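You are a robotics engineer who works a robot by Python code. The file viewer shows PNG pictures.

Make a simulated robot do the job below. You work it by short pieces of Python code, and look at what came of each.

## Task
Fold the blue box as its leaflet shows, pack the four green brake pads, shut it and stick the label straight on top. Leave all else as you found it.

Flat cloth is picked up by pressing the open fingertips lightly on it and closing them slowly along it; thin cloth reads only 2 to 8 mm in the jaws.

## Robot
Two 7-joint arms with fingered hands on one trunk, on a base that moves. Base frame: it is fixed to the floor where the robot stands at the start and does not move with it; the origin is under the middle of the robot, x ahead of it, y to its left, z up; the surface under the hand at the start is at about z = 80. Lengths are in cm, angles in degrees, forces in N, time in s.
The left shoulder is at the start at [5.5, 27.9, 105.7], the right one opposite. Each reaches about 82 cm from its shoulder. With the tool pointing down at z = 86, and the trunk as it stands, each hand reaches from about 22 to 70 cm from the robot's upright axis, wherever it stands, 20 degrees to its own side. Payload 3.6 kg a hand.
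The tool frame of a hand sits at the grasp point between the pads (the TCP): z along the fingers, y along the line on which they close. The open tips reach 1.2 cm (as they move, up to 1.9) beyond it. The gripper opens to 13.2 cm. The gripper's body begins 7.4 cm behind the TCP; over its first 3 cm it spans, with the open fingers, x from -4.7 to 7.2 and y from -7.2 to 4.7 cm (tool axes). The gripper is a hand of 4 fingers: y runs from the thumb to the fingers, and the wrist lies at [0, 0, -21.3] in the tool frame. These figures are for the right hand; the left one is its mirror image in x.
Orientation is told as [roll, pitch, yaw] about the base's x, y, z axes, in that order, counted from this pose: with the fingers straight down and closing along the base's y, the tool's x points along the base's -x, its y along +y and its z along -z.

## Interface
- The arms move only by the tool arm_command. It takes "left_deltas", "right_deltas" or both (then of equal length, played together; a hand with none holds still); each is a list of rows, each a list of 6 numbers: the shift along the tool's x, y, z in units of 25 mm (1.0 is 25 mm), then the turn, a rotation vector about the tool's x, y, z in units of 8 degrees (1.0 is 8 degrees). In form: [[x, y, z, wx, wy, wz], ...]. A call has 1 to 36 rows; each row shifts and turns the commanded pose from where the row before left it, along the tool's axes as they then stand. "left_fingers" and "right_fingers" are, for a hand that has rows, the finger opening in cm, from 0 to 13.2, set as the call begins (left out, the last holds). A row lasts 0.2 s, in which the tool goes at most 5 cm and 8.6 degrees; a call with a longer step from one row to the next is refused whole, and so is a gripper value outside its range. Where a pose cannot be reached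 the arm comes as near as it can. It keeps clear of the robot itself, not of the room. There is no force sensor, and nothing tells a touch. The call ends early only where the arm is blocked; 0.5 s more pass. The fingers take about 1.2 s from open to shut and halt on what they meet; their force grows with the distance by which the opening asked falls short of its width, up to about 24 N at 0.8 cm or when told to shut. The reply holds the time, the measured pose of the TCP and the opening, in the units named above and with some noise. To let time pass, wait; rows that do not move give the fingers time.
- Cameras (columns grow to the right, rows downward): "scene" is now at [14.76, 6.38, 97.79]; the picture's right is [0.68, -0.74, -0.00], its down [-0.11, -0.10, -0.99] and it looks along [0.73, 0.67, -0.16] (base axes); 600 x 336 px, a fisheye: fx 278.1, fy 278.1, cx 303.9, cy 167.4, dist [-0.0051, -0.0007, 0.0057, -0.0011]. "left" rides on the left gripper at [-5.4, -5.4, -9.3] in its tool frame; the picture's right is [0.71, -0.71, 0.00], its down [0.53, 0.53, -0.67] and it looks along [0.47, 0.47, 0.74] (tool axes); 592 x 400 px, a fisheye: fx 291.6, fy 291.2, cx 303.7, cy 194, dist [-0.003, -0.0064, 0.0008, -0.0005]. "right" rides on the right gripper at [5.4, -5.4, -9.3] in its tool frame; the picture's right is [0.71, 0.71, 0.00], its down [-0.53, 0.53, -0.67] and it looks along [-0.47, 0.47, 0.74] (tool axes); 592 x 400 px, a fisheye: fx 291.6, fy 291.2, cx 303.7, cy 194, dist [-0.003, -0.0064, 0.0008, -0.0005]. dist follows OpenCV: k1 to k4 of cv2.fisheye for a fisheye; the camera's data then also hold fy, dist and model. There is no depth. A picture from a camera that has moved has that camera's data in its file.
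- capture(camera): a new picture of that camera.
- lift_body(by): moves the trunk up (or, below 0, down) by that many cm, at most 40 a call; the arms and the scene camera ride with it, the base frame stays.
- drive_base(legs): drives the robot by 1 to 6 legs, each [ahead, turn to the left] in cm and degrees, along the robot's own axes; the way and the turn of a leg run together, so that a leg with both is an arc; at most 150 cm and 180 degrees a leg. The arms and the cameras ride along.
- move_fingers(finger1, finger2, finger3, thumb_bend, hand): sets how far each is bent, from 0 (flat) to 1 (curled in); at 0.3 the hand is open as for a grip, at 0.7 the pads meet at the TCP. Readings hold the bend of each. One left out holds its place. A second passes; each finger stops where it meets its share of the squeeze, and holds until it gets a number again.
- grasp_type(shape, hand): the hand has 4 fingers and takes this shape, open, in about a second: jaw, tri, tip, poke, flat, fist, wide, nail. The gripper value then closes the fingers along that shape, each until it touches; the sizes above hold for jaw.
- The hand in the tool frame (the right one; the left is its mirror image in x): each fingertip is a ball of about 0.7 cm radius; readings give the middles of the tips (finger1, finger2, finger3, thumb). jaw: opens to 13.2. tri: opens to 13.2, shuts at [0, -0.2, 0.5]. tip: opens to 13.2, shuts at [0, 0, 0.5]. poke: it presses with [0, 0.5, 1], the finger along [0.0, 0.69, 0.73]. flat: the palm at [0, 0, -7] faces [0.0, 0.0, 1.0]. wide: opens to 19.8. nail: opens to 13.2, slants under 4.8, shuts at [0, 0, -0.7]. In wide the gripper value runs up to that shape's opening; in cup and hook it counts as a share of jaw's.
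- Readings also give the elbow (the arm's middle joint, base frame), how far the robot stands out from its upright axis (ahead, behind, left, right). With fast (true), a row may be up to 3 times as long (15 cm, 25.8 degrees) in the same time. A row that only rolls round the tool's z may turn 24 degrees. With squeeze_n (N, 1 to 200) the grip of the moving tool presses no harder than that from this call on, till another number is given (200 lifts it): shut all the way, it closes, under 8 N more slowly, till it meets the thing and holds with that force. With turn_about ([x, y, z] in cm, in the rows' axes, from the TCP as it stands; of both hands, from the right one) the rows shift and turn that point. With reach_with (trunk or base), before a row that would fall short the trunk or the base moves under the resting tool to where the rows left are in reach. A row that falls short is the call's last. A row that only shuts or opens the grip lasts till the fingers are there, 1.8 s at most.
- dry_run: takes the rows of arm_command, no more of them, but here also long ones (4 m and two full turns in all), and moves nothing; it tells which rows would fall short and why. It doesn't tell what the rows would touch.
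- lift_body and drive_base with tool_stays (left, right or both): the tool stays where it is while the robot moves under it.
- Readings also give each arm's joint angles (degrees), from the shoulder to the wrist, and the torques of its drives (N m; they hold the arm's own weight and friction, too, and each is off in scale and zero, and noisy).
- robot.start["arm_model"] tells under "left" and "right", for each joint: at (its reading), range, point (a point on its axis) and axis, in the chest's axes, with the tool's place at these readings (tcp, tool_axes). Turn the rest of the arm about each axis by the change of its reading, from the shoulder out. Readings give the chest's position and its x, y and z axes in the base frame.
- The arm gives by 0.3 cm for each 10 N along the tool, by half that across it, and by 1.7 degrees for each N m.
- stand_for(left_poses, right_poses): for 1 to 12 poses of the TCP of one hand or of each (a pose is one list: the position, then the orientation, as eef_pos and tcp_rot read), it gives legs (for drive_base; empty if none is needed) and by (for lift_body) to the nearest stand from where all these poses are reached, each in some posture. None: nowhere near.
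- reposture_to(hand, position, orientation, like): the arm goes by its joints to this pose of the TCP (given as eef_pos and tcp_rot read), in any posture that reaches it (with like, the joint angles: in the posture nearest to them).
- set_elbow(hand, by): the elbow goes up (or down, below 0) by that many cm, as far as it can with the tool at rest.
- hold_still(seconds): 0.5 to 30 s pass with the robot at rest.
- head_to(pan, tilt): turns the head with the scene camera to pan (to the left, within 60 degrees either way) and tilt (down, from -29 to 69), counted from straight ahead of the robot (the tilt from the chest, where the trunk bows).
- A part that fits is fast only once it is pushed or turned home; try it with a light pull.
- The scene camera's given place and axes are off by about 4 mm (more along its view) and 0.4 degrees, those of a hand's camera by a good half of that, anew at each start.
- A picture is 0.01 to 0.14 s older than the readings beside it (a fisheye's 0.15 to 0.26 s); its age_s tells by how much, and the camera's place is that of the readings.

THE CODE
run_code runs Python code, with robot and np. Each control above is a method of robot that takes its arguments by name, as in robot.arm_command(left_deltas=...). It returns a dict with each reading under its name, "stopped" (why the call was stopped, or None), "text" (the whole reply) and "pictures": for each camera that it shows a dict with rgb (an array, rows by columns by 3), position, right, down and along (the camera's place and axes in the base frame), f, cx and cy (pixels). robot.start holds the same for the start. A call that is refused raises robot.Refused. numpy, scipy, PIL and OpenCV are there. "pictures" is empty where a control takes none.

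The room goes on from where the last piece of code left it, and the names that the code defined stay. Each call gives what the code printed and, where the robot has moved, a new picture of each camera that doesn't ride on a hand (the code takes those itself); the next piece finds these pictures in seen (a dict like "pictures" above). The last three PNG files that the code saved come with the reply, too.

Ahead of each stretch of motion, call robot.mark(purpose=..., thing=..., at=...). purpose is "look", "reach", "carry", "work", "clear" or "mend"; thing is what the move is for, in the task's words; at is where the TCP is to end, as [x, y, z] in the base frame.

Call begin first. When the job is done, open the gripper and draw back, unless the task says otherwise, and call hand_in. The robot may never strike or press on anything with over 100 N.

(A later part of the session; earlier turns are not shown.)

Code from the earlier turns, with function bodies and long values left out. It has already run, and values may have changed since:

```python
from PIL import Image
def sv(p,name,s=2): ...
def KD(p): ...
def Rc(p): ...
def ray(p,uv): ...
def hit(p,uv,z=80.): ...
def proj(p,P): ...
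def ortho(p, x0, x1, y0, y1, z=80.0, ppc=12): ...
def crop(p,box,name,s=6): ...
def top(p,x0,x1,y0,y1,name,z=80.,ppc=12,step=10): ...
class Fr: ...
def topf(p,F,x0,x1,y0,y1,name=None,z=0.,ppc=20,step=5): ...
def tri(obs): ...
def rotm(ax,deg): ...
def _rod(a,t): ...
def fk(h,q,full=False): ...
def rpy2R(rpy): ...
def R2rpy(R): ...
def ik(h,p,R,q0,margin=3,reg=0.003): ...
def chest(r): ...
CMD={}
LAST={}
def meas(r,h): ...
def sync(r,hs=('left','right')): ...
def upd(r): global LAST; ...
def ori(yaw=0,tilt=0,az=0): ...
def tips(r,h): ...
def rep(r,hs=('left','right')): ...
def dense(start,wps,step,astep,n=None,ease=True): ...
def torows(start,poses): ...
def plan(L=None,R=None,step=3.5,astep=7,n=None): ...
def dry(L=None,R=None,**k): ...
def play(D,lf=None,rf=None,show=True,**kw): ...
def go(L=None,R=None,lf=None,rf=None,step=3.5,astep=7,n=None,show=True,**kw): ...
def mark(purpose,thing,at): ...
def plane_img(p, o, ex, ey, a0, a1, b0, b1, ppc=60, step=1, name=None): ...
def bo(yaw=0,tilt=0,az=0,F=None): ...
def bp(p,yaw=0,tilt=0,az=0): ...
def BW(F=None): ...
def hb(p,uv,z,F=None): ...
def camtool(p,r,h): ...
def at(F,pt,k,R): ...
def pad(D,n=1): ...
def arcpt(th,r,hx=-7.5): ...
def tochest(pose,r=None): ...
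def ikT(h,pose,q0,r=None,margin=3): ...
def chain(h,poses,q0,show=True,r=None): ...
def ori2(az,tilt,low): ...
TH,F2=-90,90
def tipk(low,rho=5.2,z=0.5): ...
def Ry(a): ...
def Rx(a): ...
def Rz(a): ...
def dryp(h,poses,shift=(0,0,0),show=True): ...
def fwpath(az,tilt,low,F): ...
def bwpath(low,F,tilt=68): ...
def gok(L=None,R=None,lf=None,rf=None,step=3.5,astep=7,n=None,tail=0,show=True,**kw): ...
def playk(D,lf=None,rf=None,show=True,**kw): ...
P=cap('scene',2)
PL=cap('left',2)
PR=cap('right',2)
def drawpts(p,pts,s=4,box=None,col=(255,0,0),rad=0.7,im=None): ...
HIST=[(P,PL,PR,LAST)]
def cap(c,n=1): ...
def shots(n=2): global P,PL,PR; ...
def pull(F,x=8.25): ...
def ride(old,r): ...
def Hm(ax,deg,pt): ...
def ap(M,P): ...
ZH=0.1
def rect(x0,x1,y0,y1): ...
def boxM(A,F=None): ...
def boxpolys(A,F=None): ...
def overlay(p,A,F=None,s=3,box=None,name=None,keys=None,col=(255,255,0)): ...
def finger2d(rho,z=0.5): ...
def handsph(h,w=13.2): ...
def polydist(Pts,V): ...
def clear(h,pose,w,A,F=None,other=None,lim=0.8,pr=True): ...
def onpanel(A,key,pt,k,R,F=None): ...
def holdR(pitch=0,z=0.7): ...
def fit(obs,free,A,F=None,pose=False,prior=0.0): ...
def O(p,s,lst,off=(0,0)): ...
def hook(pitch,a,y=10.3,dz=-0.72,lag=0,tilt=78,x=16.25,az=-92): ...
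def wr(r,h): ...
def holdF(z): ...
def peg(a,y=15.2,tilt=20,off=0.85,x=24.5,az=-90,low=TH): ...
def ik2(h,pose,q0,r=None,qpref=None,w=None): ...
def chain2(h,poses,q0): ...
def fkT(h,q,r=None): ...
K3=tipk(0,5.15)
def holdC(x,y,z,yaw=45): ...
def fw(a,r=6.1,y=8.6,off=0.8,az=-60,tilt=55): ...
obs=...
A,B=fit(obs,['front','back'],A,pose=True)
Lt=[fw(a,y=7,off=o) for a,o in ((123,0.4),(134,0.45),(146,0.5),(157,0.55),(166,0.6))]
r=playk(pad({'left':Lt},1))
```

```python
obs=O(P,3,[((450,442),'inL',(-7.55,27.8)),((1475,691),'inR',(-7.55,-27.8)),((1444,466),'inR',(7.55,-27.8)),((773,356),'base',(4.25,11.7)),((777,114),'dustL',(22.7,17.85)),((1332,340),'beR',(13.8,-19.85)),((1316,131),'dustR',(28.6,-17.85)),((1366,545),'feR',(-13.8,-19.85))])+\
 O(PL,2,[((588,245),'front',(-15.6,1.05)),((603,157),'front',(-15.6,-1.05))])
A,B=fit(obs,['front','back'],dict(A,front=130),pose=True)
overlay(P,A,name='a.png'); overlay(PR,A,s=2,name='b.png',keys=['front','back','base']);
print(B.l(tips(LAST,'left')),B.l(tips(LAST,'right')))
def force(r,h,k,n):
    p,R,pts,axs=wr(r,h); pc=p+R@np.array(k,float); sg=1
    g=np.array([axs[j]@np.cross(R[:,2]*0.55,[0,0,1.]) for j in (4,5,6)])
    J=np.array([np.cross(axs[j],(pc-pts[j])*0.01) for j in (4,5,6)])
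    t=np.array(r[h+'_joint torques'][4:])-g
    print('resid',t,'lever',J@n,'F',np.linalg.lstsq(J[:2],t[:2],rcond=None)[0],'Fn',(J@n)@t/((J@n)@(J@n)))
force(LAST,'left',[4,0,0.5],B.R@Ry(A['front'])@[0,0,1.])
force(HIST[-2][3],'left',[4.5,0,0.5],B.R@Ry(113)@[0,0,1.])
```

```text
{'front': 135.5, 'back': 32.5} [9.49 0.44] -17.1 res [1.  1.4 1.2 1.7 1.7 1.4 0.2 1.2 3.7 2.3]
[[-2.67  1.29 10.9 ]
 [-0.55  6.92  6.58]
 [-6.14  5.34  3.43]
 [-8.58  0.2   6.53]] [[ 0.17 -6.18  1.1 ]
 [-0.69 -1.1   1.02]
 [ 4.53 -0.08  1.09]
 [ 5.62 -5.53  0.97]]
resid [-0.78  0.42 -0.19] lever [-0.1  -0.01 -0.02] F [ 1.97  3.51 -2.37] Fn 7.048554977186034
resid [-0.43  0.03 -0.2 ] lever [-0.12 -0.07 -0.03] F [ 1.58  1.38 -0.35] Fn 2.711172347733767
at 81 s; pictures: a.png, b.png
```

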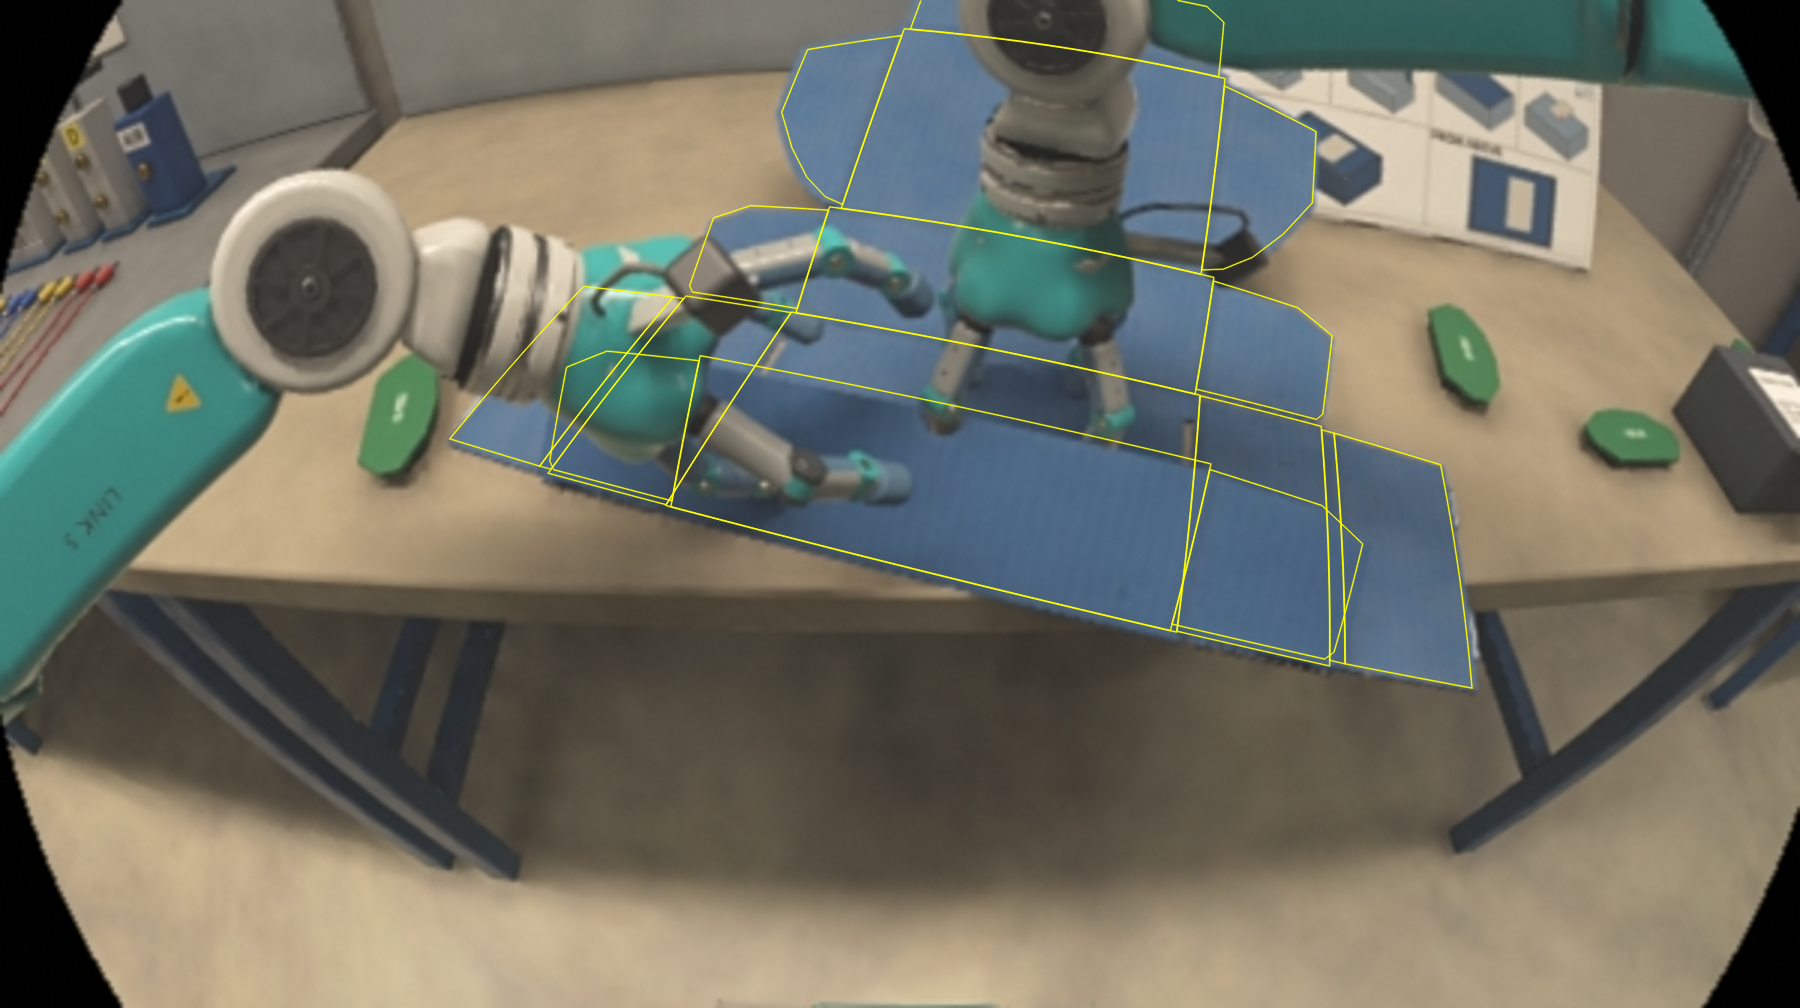

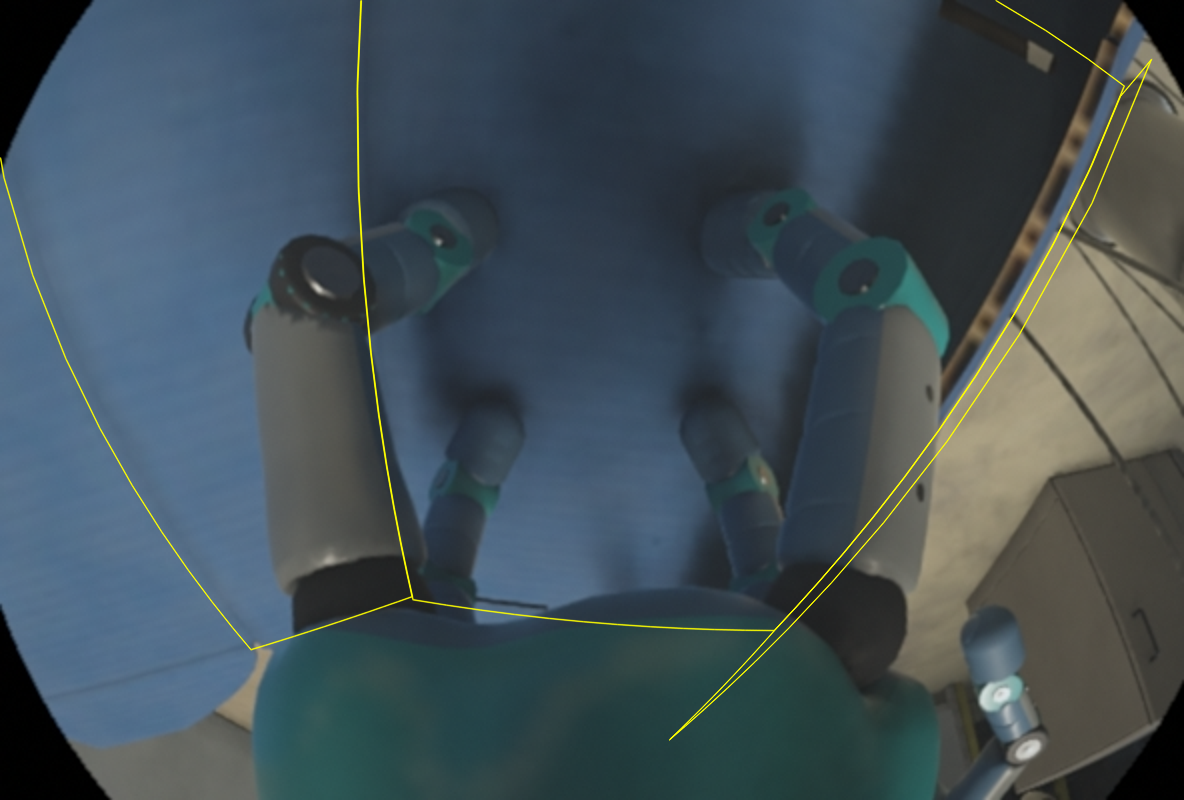

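```python
def fw2(a,r=6.4,y=5.3,off=0.3): return at(B,np.array([-8.1,y,ZH])+Ry(a)@[-r,0,-off],K3,Rz(10)@ori2(-60,55,0))
mark('work','front wall of the blue box',fw2(170)[0])
r=gok([fw2(133,r=4.2,off=-0.2),fw2(131,off=0.2)],[holdC(3.5,-3.3,0.6),holdC(4.6,-3.3,0.55)],n=4,show=False)
Lt=[fw2(131,off=0.2)]+[fw2(a,off=o) for a,o in ((141,0.2),(151,0.25),(160,0.3),(167,0.35),(172,0.4))]
r=playk(pad({'left':Lt,'right':[holdC(4.6,-3.3,0.0)]*6},1))
print(r['left_fingertips'],B.l(tips(r,'left')))
shots()
A['front']=165
force(LAST,'left',[4.5,0,0.5],B.R@Ry(165)@[0,0,1.])
overlay(P,A,name='a.png'); overlay(PR,A,s=2,name='c.png',keys=['front','back','base']);
```

```text
t 84.2 stopped: None chest z 123.55
  left pos [10.01  4.33  6.75] err [-0.29  0.64  0.86] rot err [ 1.03 -0.13  0.57] w 8.51 q [  25.   23.  -41.   95. -125.   47. -116.] tau [ 6.79  0.14  0.08 -1.58 -0.88 -0.02 -0.23] elb [-17.29  40.32  18.03]
  right pos [13.05 -4.01  1.62] err [0.14 0.05 1.62] rot err [-0.22 -0.23 -0.26] w 6.42 q [ 68.  18. -82.  64.  74. -71. -57.] tau [ 3.27 -2.21 -1.93  0.38  0.64  0.48  0.03] elb [ -2.48 -26.03  32.84]
[[-5.24, 0.01, 0.51], [0.0, 5.25, 0.64], [3.76, -0.02, 0.28], [0.03, -5.22, 0.61]] [[ 1.6   1.21 10.7 ]
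 [ 3.68  6.89  6.42]
 [-1.93  5.38  3.54]
 [-4.3   0.12  6.32]]
resid [-1.02  0.38 -0.23] lever [-0.07  0.09 -0.01] F [ 2.75  4.38 -2.65] Fn 8.467715253411209
at 84 s; pictures: scene, a.png, c.png
```

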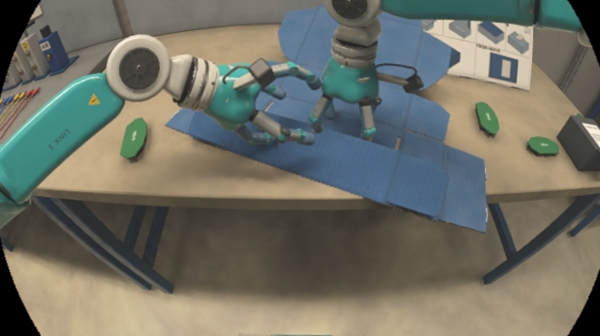

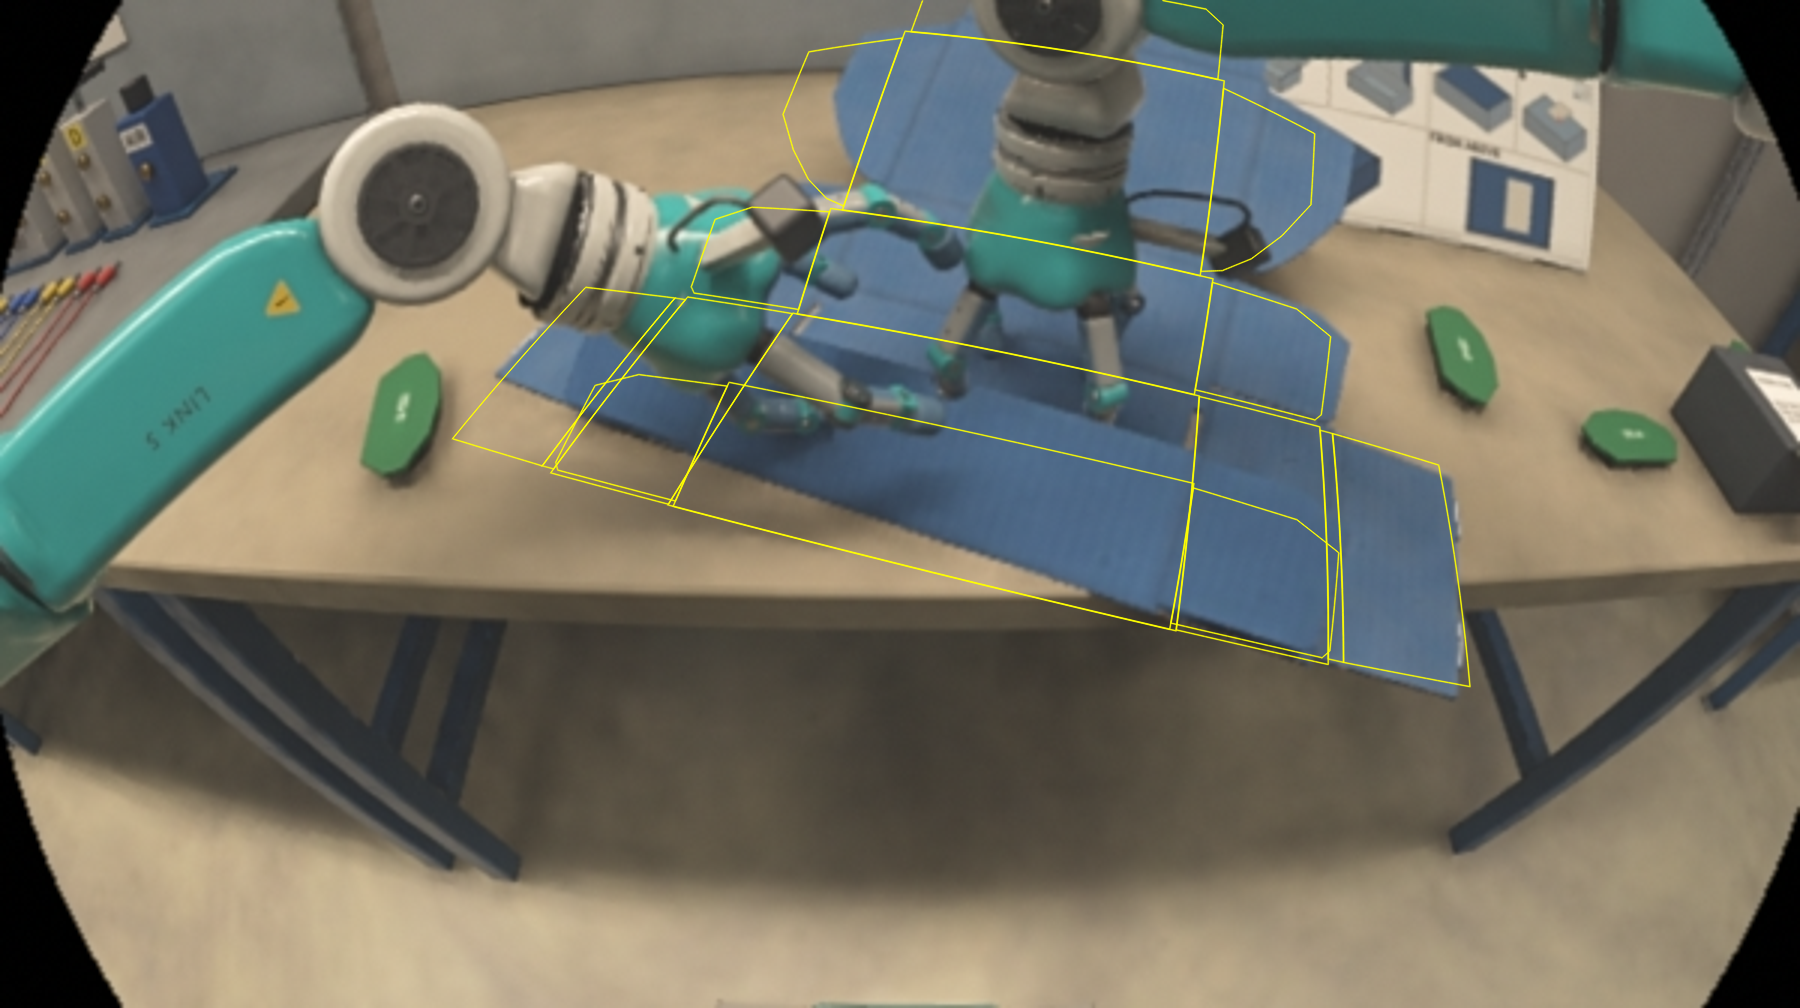

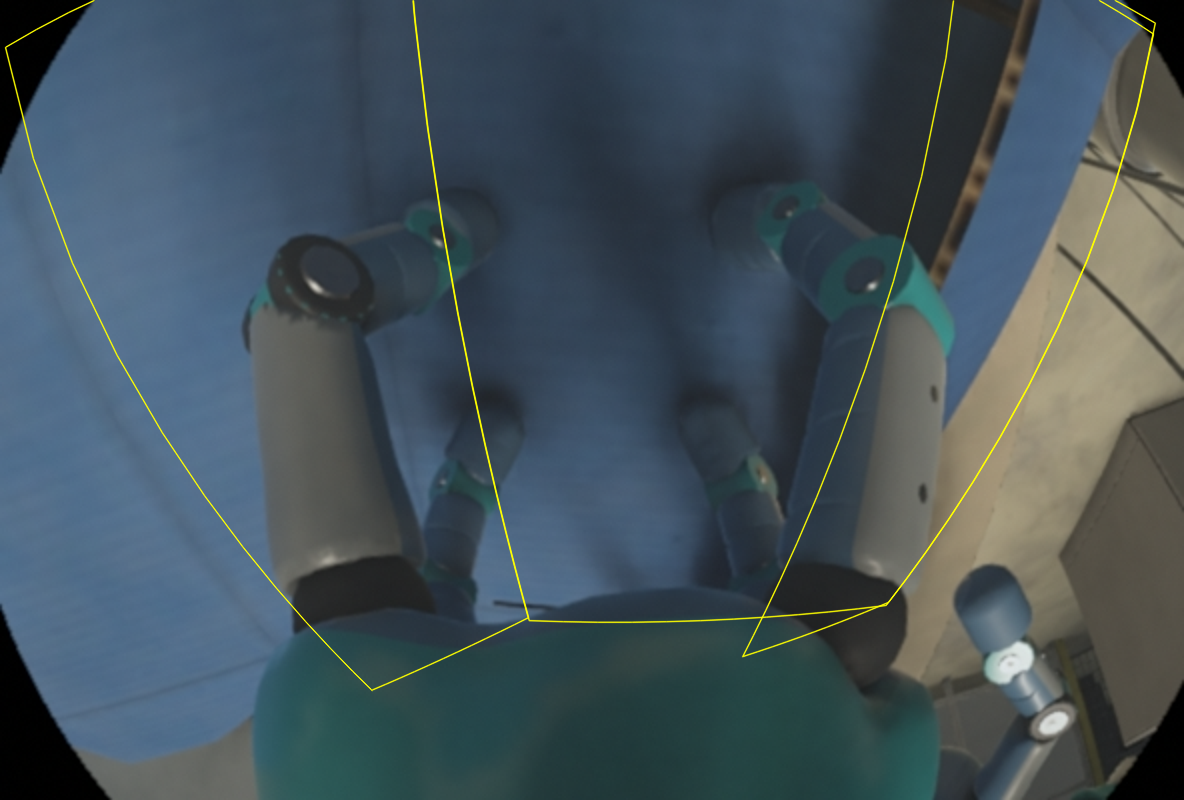

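```python
obs=O(P,3,[((496,376),'inL',(-7.55,27.8)),((1455,698),'inR',(-7.55,-27.8)),((1452,479),'inR',(7.55,-27.8)),((808,317),'base',(4.25,11.7)),((833,97),'dustL',(22.7,17.85)),((1350,345),'beR',(13.8,-19.85)),((1353,141),'dustR',(28.6,-17.85))])+\
 O(PR,2,[((1022,45),'front',(-15.6,-12.1))])
A,B=fit(obs[:-1],['back'],dict(A,front=140),pose=True)
Image.fromarray(np.hstack([overlay(PR,dict(A,front=a),s=1,keys=['front']) for a in (135,142,149)])).save('b.png')
print(B.l(tips(LAST,'left')),B.l(tips(LAST,'right')))
print(boxpolys(A)['tuck'].round(1),boxpolys(A)['dustR'].round(1))
def fw3(a,r=5.6,y=4.5,off=0.8): return at(B,np.array([-8.1,y,ZH])+Ry(a)@[-r,0,-off],K3,B.R.T@CMD['left'][1])
Lt=[fw3(136,r=4.2,off=0.2)]+[fw3(a) for a in (122,105,88,72,58)]
mark('clear','front wall of the blue box',Lt[-1][0])
pr=CMD['right']; Rh=(pr[0]+[0,0,0.9],pr[1])
r=playk(pad({'left':Lt,'right':[pr]*3+[Rh]*3},1))
shots()
overlay(P,dict(A,front=70),name='a.png'); overlay(PL,dict(A,front=70),s=2,name='c.png');
```

```text
{'back': 33.1} [11.6  -0.19] -23.5 res [0.5 0.3 0.6 1.  1.1 0.8 0.4]
[[-0.74  1.11 10.7 ]
 [ 0.7   7.    6.42]
 [-4.7   4.87  3.54]
 [-6.48 -0.63  6.32]] [[ 0.38 -5.95  1.16]
 [-0.01 -0.62  1.15]
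 [ 5.36  0.21  1.17]
 [ 5.97 -5.44  1.13]]
[[ 32.7 -21.2  12.4]
 [ 37.  -23.1  15.3]
 [ 38.6 -22.3  16. ]
 [ 46.1  -4.9  16. ]
 [ 45.7  -3.2  15.3]
 [ 41.4  -1.3  12.4]] [[ 20.5 -16.4   4.4]
 [ 20.3 -17.7   4.6]
 [ 20.6 -19.7   5.2]
 [ 21.6 -22.1   6.4]
 [ 23.2 -24.7   7.9]
 [ 27.8 -26.7  11. ]
 [ 32.  -21.4  12.1]]
t 86.1 stopped: None chest z 123.53
  left pos [3.66 6.46 8.67] err [ 0.04  0.18 -0.26] rot err [ 0.25 -0.33  0.11] w 9.19 q [  16.   29.  -40.  113. -131.   50. -110.] tau [ 8.59  2.03  2.71  4.49  0.23 -0.38 -0.1 ] elb [-21.93  43.92  16.93]
  right pos [13.01 -4.01  1.64] err [0.1  0.05 0.74] rot err [-0.27 -0.14 -0.16] w 6.57 q [ 68.  18. -82.  65.  74. -72. -56.] tau [9.88 0.94 0.98 0.6  0.03 0.33 0.16] elb [ -2.53 -26.65  33.04]
at 86 s; pictures: scene, b.png, a.png, c.png
```

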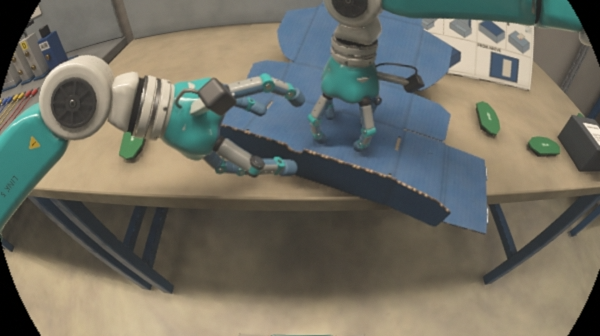

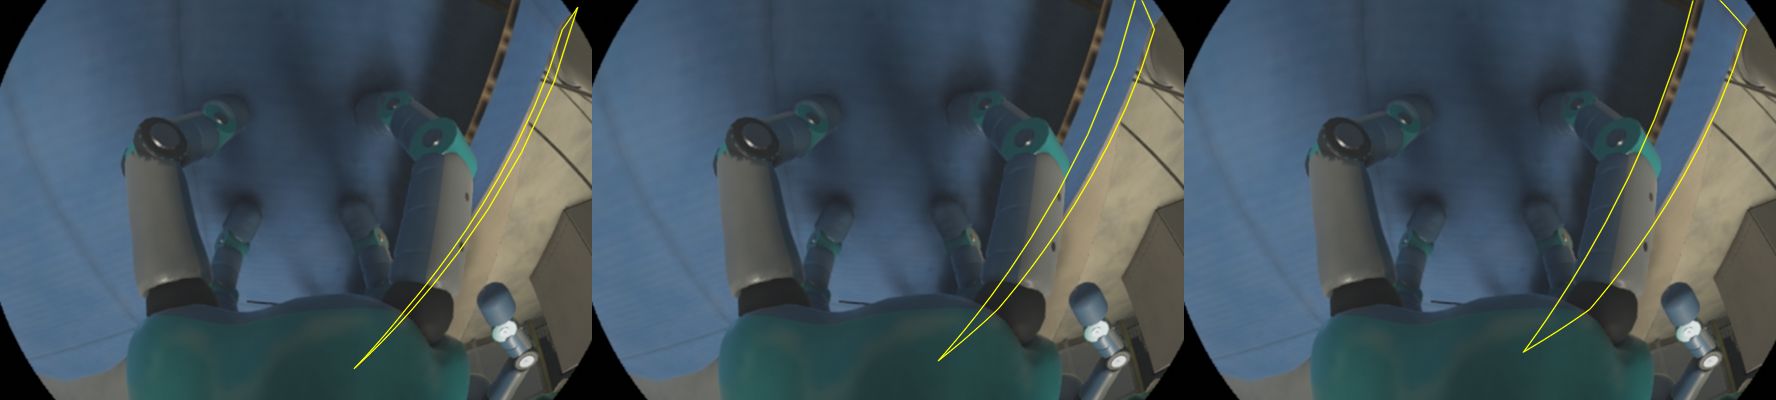

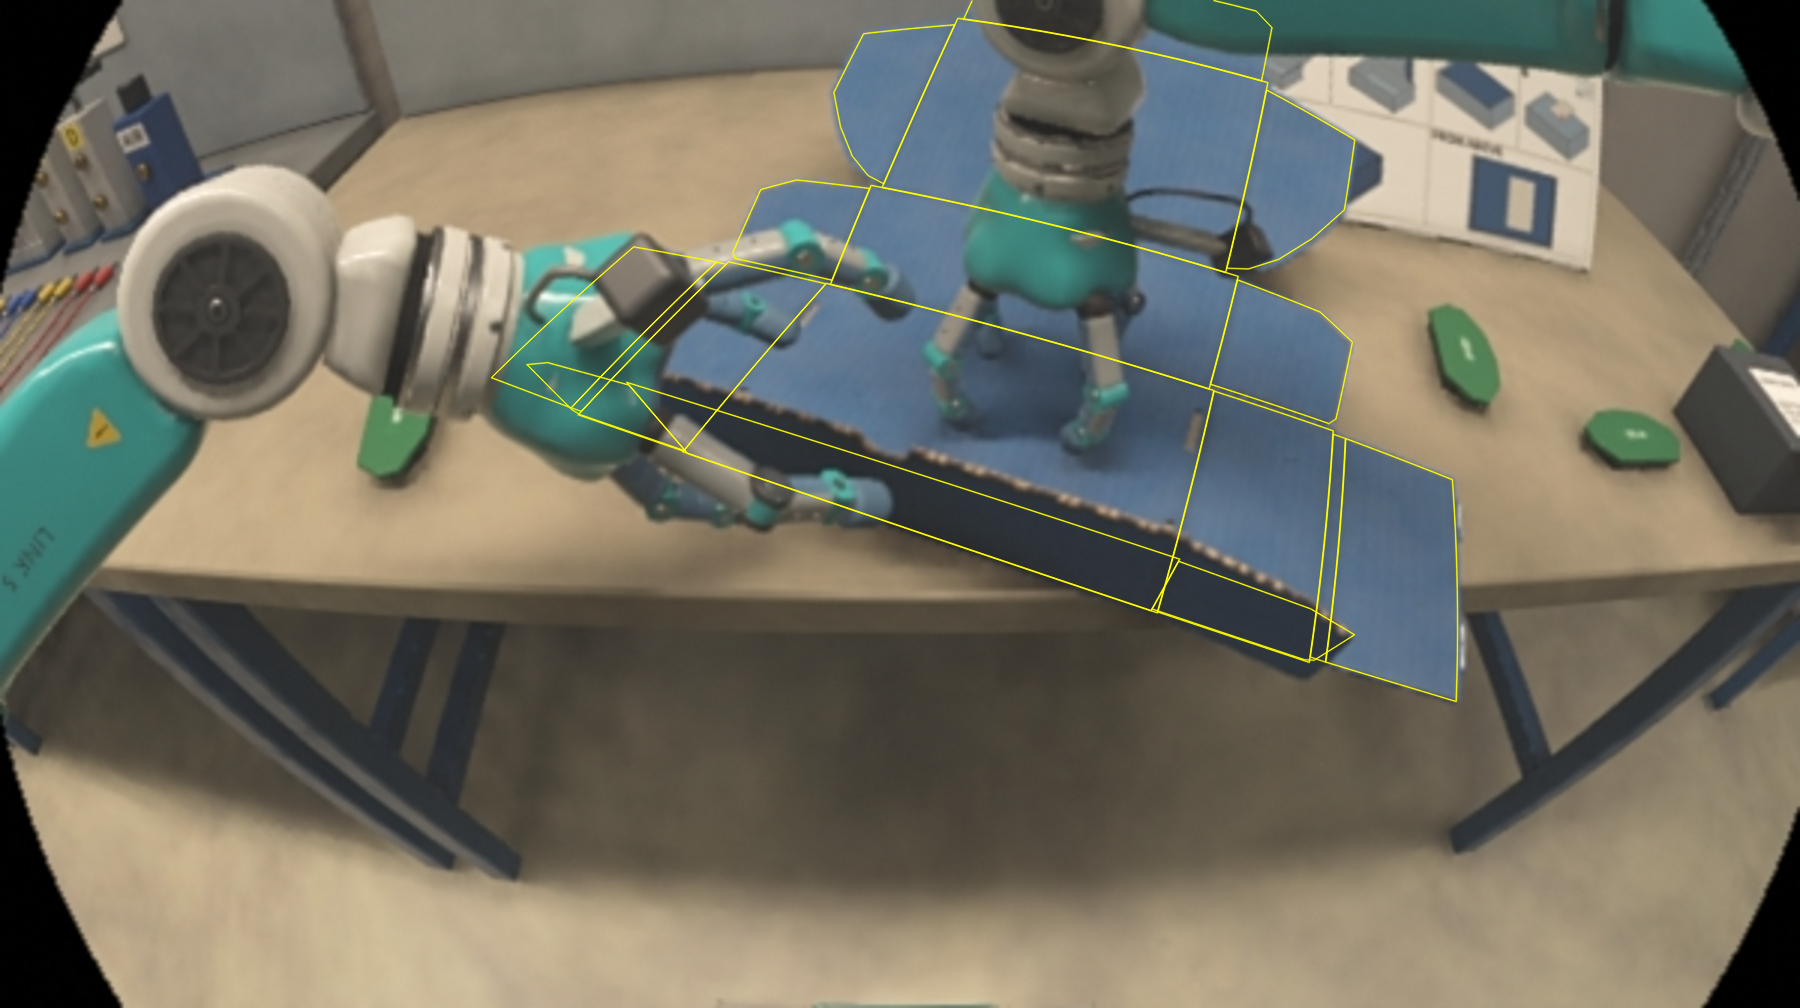

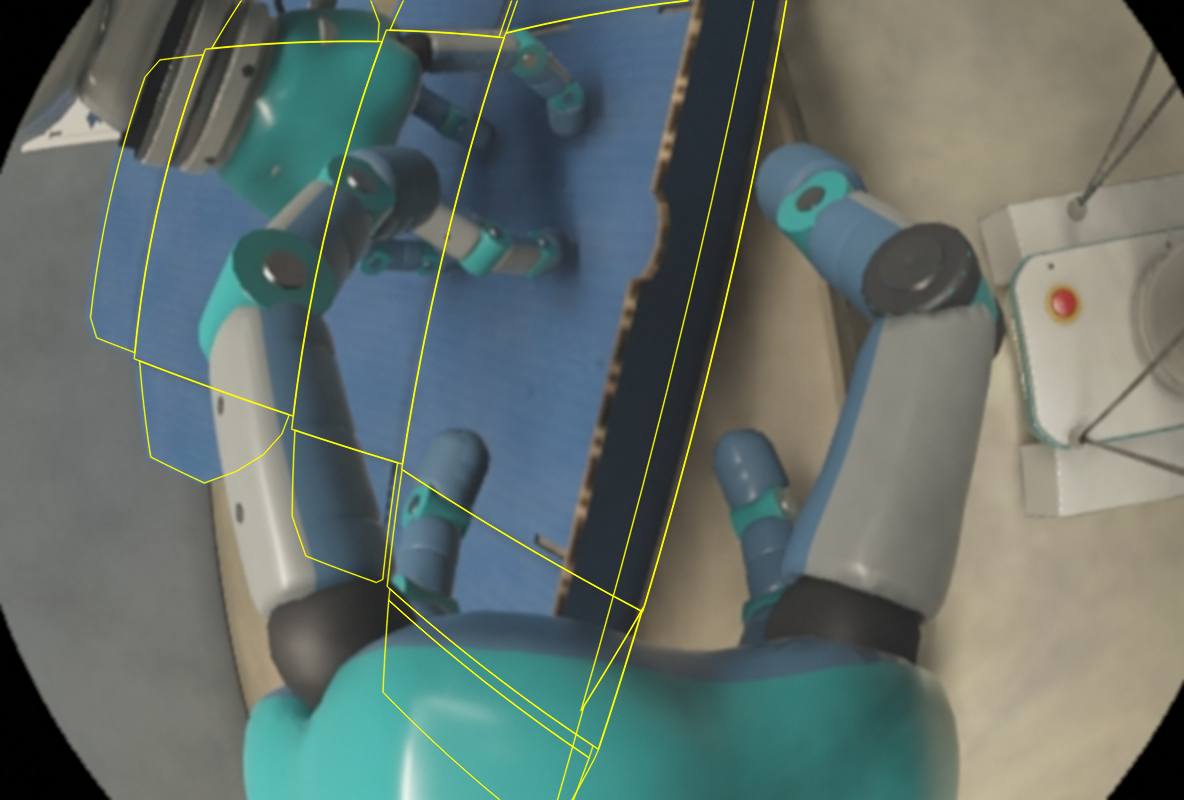

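```python
obs=O(PL,2,[((633,283),'front',(-15.6,1.05)),((656,190),'front',(-15.6,-1.05))])+O(P,3,[((912,452),'front',(-15.6,-1.05)),((866,440),'front',(-15.6,1.05)),((1352,633),'feR',(-13.8,-19.85)),((1312,678),'feR',(-8.6,-19.7))])
A,_=fit(obs,['front','feR'],dict(A,front=80))
crop(P,(270,130,500,245),'a.png',7)
r=upd(robot.hold_still(seconds=5)); shots(3)
crop(P,(270,130,500,245),'b.png',7)
overlay(PL,A,s=2,name='c.png');
```

```text
{'front': 80.1, 'feR': -7.2} [11.6  -0.19] -23.5 res [1.4 2.  4.1 5.2 0.7 2.4]
at 91 s; pictures: scene, a.png, b.png, c.png
```

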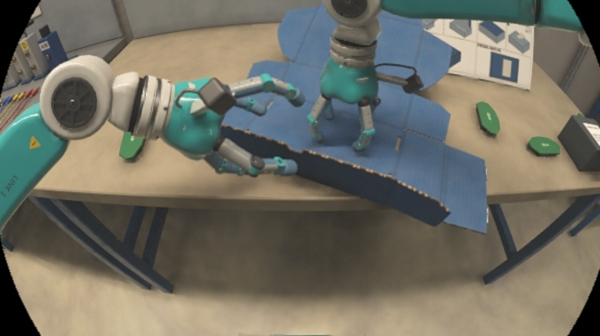

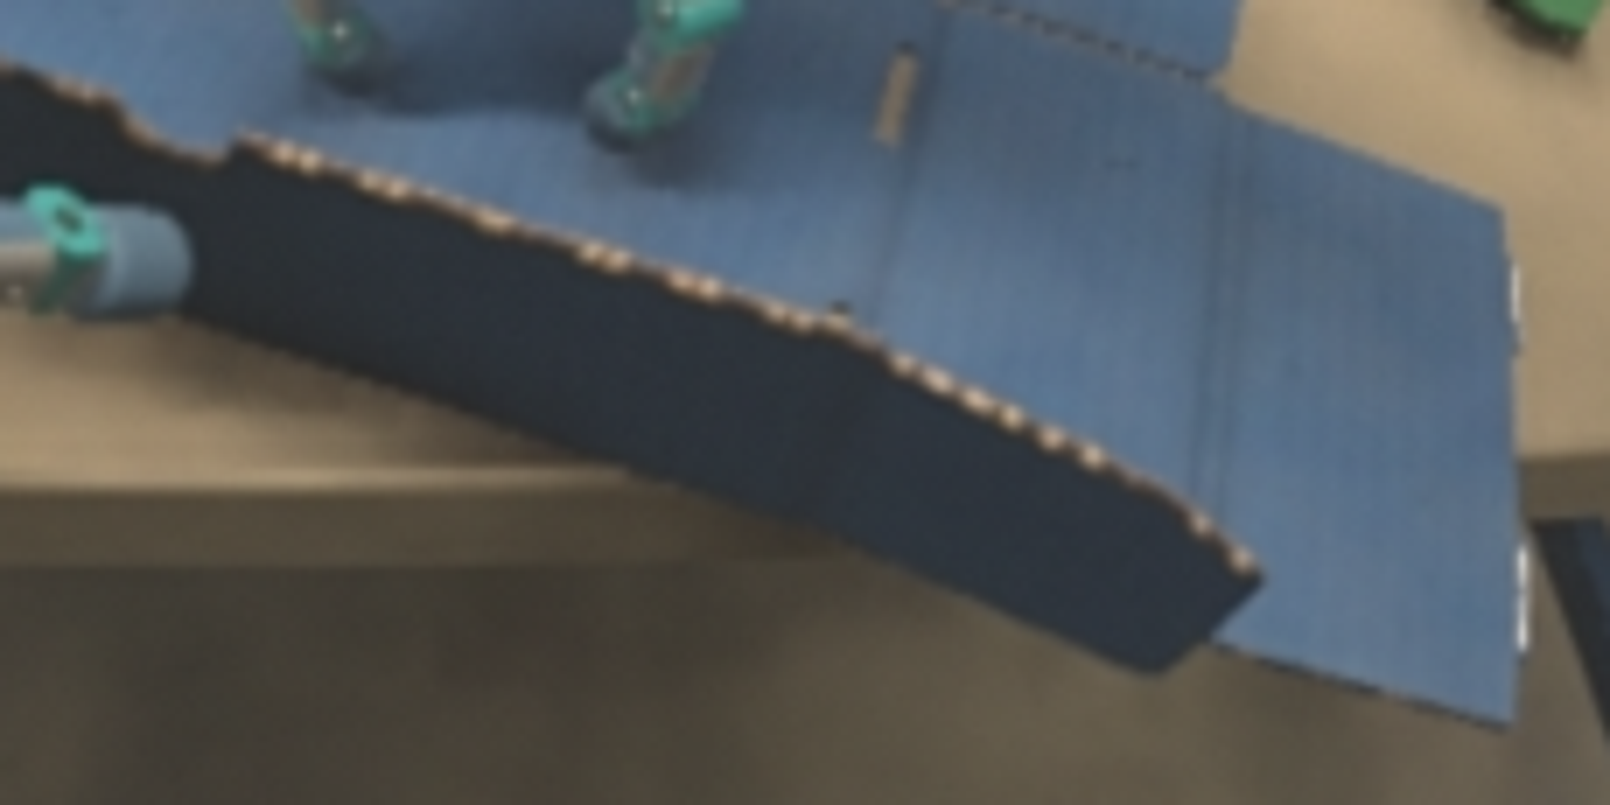

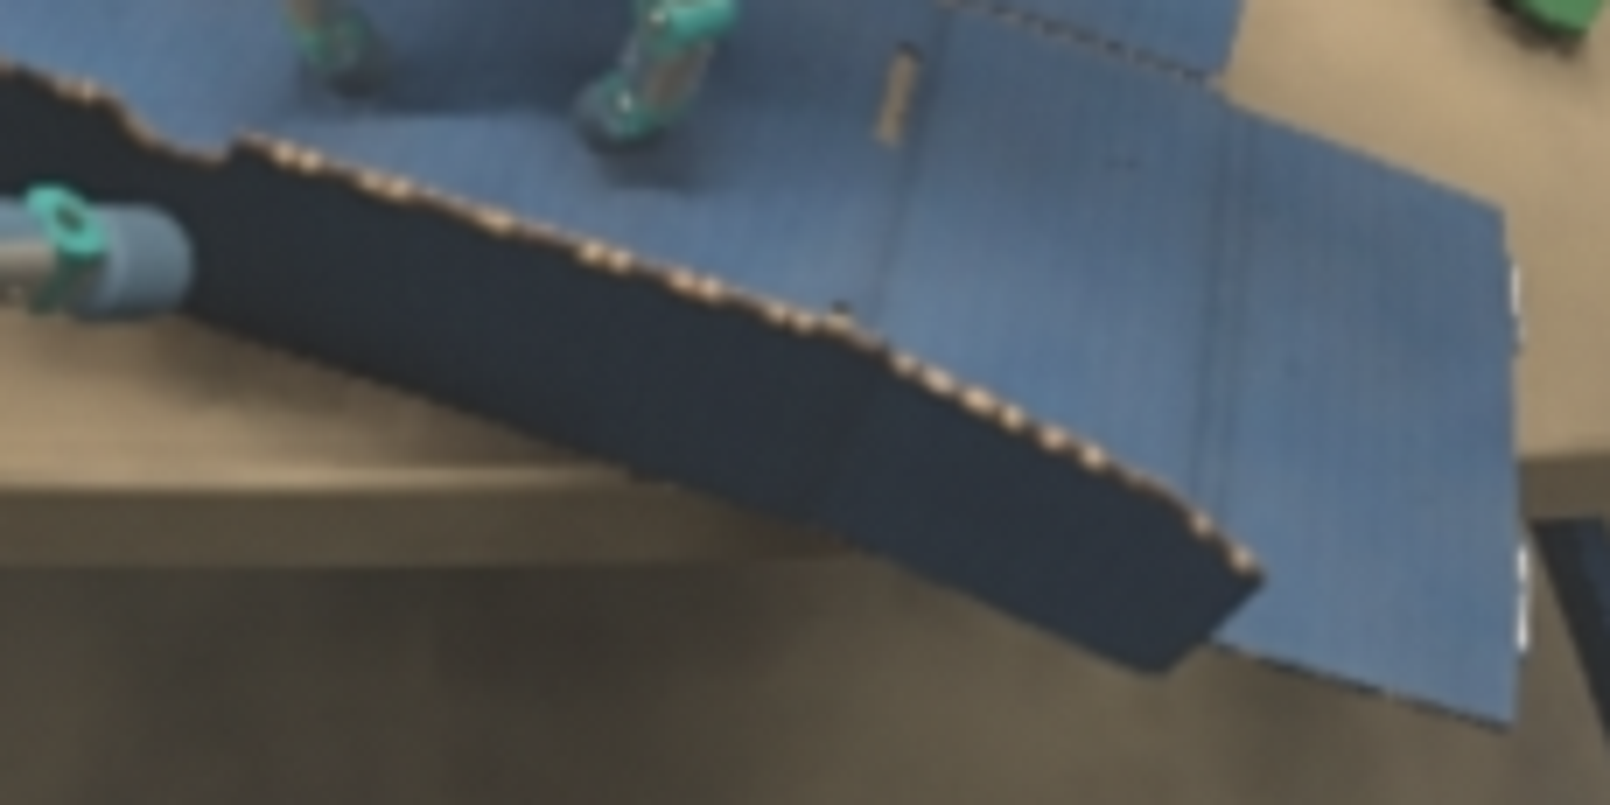

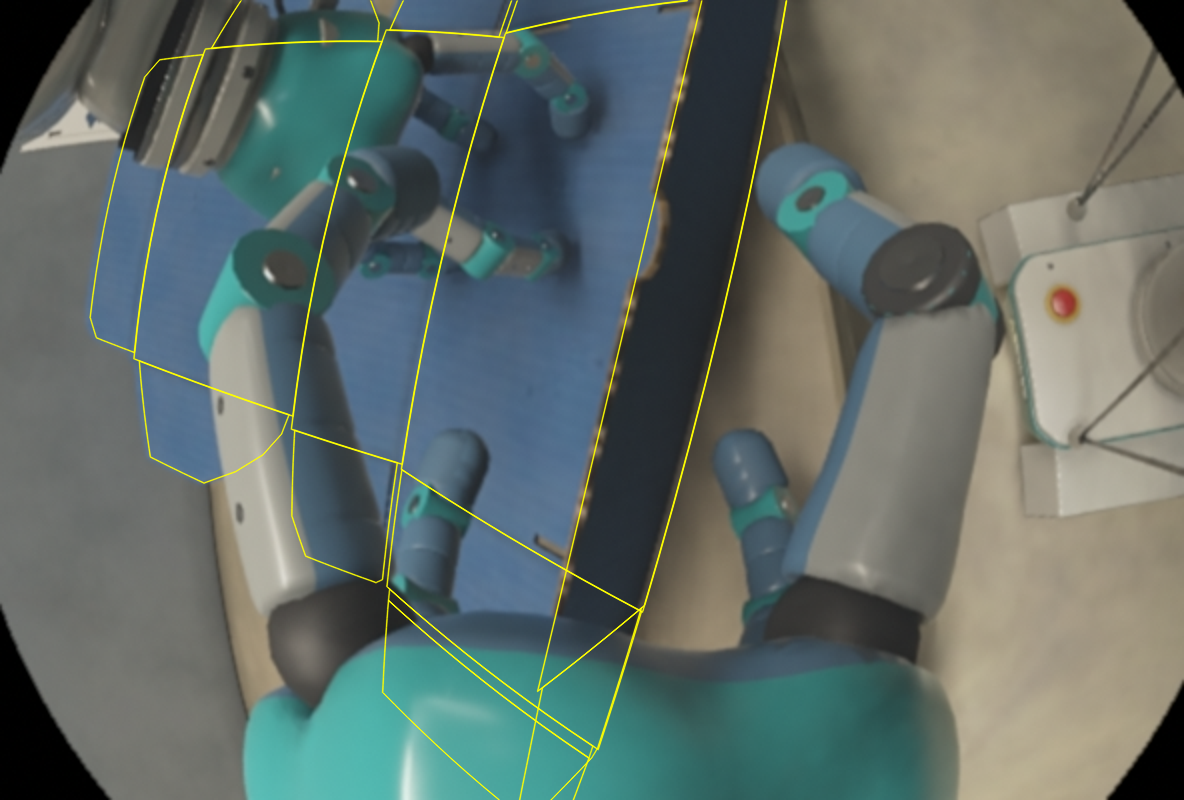

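```python
A.update(front=81,back=33)
Bt=Fr([4.9,0,0],0)
def dustL(a,y=15.2,x=23.5,az=-90,pitch=12,F=None,dz=0):
    F=F or B
    R=Rz(az+90)@Rx(pitch)@Ry(-(a-45))@ori2(-90,90,F2)
    return at(F,np.array([8.1,0,ZH])+Ry(-a)@[x-8.1,y,dz],[0,0,0.5],R)
print(dustL(33,F=Bt)[1][:,2])
wait=dustL(33,y=25,x=19,az=-66,F=Bt,dz=4)
pl=CMD['left']; pr=CMD['right']
Lt=[(pl[0]+[0,5,5],pl[1]),wait]
Rt=[(pr[0]+[-0.5,0,8.5],pr[1]),holdC(-8.6,-0.5,10.5),holdC(-8.6,-0.5,4.2)]
D=plan(Lt,Rt,step=3,astep=7.5)
print(len(D['left']))
for pl_,pr_ in zip(D['left'],D['right']):
    o1=clear('left',pl_,6,A,other=('right',pr_,6.5),pr=False,lim=1.2); o2=clear('right',pr_,6.5,A,pr=False,lim=1.2); print(o1[:1],o2[:1])
dryp('left',D['left']+[dustL(33,y=21,az=-62,F=Bt),dustL(33,az=-62,F=Bt)]+[dustL(a,az=z,F=Bt) for a,z in ((50,-68),(70,-78),(90,-88),(120,-90),(150,-90))])
for a,z in ((33,-62),(50,-68),(70,-78),(90,-88),(120,-90),(150,-90)): clear('left',dustL(a,az=z,F=Bt),4,dict(A,back=a,lid=0),Bt)
```

```text
[ 0.   -0.98 -0.21]
17
[] [(np.float64(1.1), 'base', np.str_('f1dist'))]
[] []
[] []
[] []
[] []
[] []
[] []
[] []
[] []
[] []
[] []
[] []
[] []
[] []
[] []
[] []
[] []
every row is in reach
   
   
   
   
   
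   feL/thmid:-0.8 feL/thdist:-0.7 feL/thprox:0.3
at 91 s; pictures: scene
```

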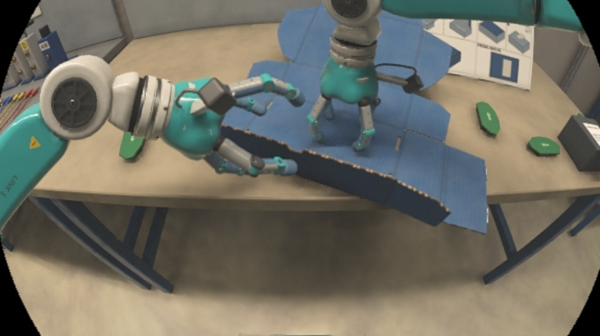

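```python
mark('mend','blue box',Rt[-1][0])
r=playk(D,lf=6,rf=6.5,show=False)
r=gok(R=[CMD['right']],n=1,rf=0,show=False); print(r['right_gripper_width'],r['right_fingertips'])
Fs=[Fr([8.4,-0.3,0],-12),Fr([4.75,0,0],0.7)]
Rt=[at(F,[-8.6,-0.5,4.2],[0,0,0],ori(45)) for F in Fs]
mark('mend','blue box',Rt[-1][0])
r=gok(R=Rt,n=8,tail=1)
shots()
overlay(P,A,Bt,name='a.png');
```

```text
0.26 [[0.8, -0.04, 0.46], [-0.02, 0.82, 0.55], [-0.56, 0.03, 0.59], [-0.07, -0.59, 0.37]]
t 101.3 stopped: None chest z 123.38
  left pos [19.87 25.5   9.33] err [ 0.11  0.06 -0.17] rot err [ 0.27 -0.24 -0.26] w 5.99 q [ 25.  30. -13.  61. -66.  62. -80.] tau [11.7   7.03  2.64  4.47  0.48  0.09 -0.12] elb [-16.94  44.5   20.  ]
  right pos [-3.86 -0.53  4.35] err [-0.02  0.08  0.15] rot err [ 0.01 -0.42 -0.  ] w 0.26 q [ 69.  22. -90. 105.  66. -77. -36.] tau [11.28  1.9   4.7   0.81  0.06 -0.22  0.05] elb [ -2.34 -28.56  33.68]
at 101 s; pictures: scene, a.png
```

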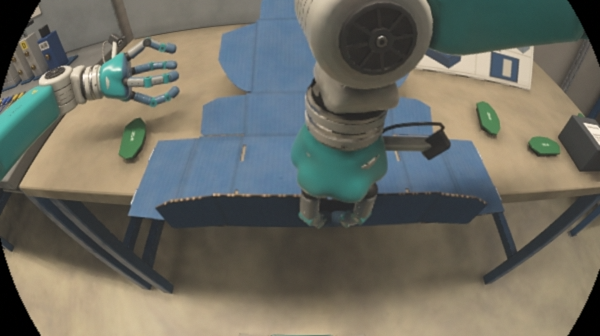

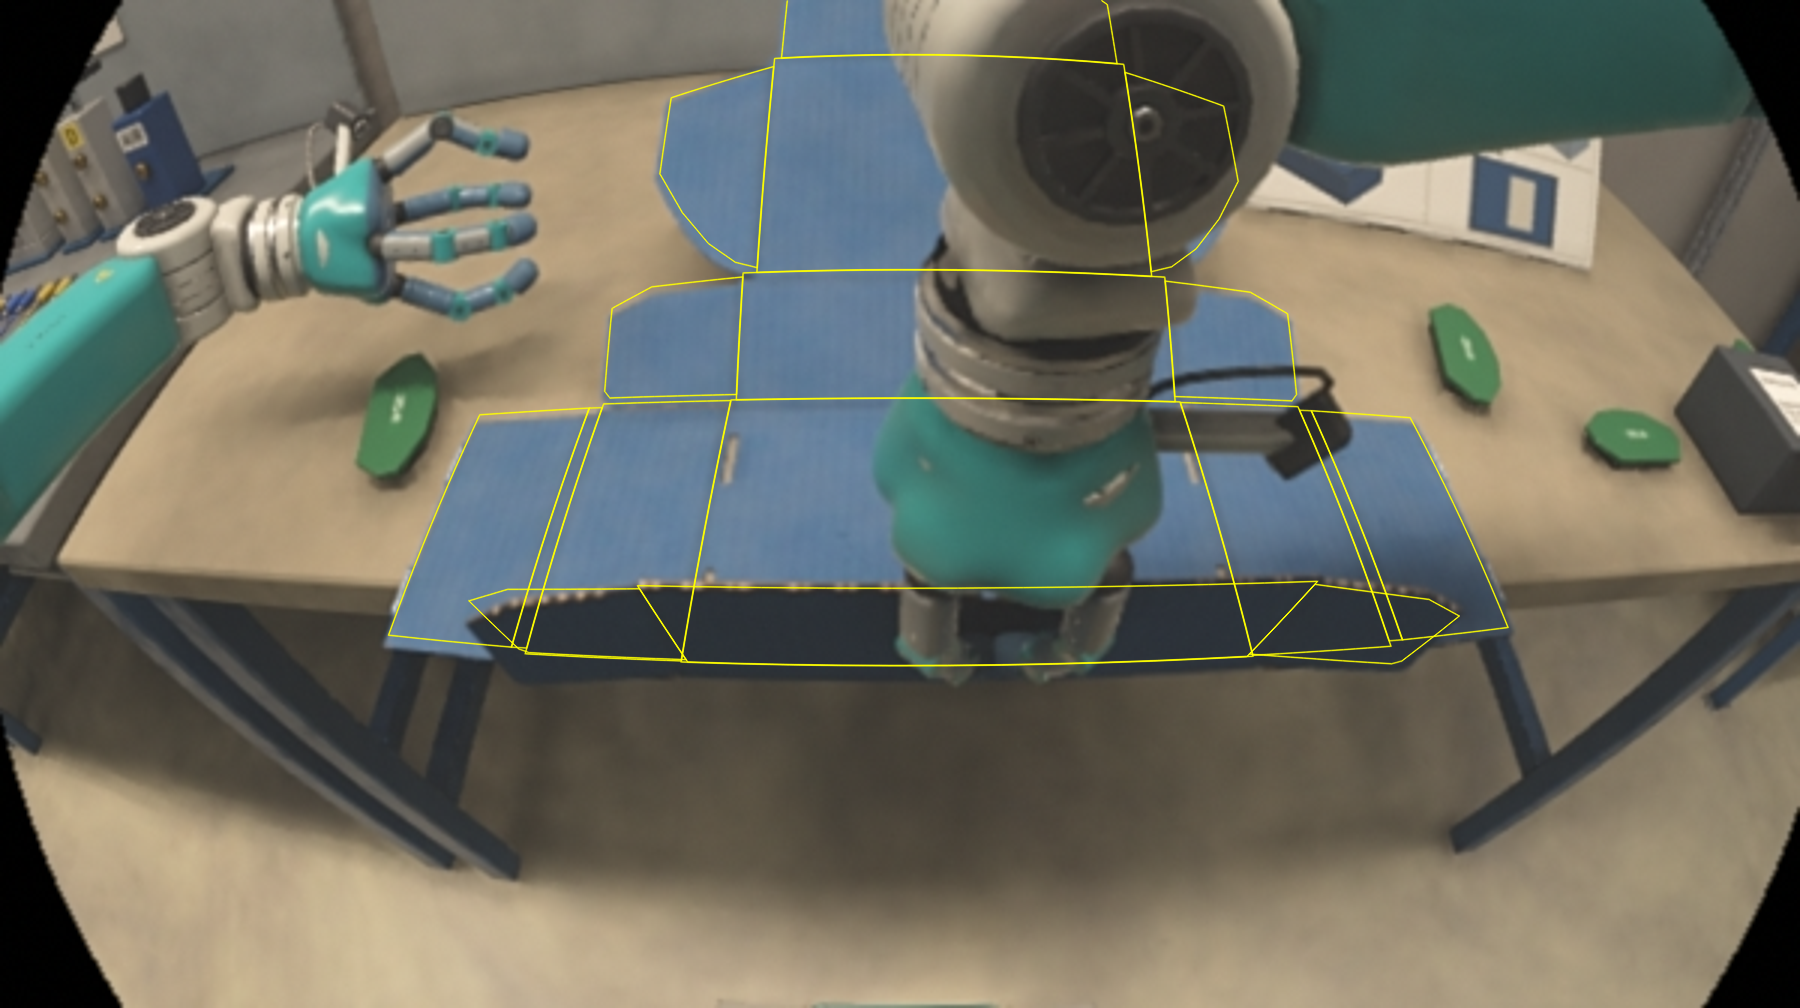

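```python
obs=O(P,3,[((385,647),'inL',(-7.55,27.8)),((1508,632),'inR',(-7.55,-27.8)),((1412,420),'inR',(7.55,-27.8)),((476,422),'inL',(7.55,27.8)),((731,459),'base',(4.25,11.7)),((656,181),'dustL',(22.7,17.85)),((668,103),'dustL',(28.6,17.85)),((608,314),'beL',(13.8,19.85))])
A,B=fit(obs,['back'],dict(A,feL=-7),Bt,pose=True)
sync(LAST,['left'])
def holdF(z): return at(B,[1.7,-22.6,z],[-3.65,3.65,0.5],ori(45,4,-90))
pr=CMD['right']
Rt=[(pr[0]+[0.3,0,5.5],pr[1]),holdC(-2,-16,10),holdF(4),holdF(1.0)]
Lt=[dustL(33,y=20,az=-62,x=23.2)]
mark('reach','back wall of the blue box',Lt[-1][0])
r=gok(R=[pr],n=1,rf=13.2,show=False)
r=gok(Lt,Rt,lf=5,step=3.5,show=False)
Lt=[dustL(33,az=-62,x=23.2)]
r=gok(Lt,[holdF(-0.55)],n=3,tail=1)
print(B.l(tips(r,'right')))
shots()
overlay(P,A,name='a.png'); overlay(PL,A,s=2,name='b.png',keys=['dustL','lid','back','beL']);
```

```text
{'back': 32.2} [4.46 0.03] 0.4 res [0.3 0.7 0.4 0.3 0.3 0.4 0.3 0.3]
t 108.0 stopped: None chest z 123.36
  left pos [24.98 15.69  8.52] err [ 0.09 -0.1   0.09] rot err [-0.05  0.16 -0.11] w 4.91 q [ 34.  18. -17.  52. -70.  50. -80.] tau [13.43  3.87  2.2   4.81  0.42  0.09 -0.12] elb [-12.47  37.88  20.06]
  right pos [  6.5  -27.79   1.55] err [ 0.16 -0.12  1.24] rot err [ 1.6  -0.13  0.26] w 13.18 q [ 62.  58. -90.  98.  73. -62. -77.] tau [ 5.37 -0.56 -0.65  0.36 -0.02  0.47  0.31] elb [ -9.07 -46.31  37.76]
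[[ -3.31 -33.     1.16]
 [ -3.39 -22.58   0.79]
 [  6.97 -22.66   0.84]
 [  7.   -33.01   1.24]]
at 108 s; pictures: scene, a.png, b.png
```

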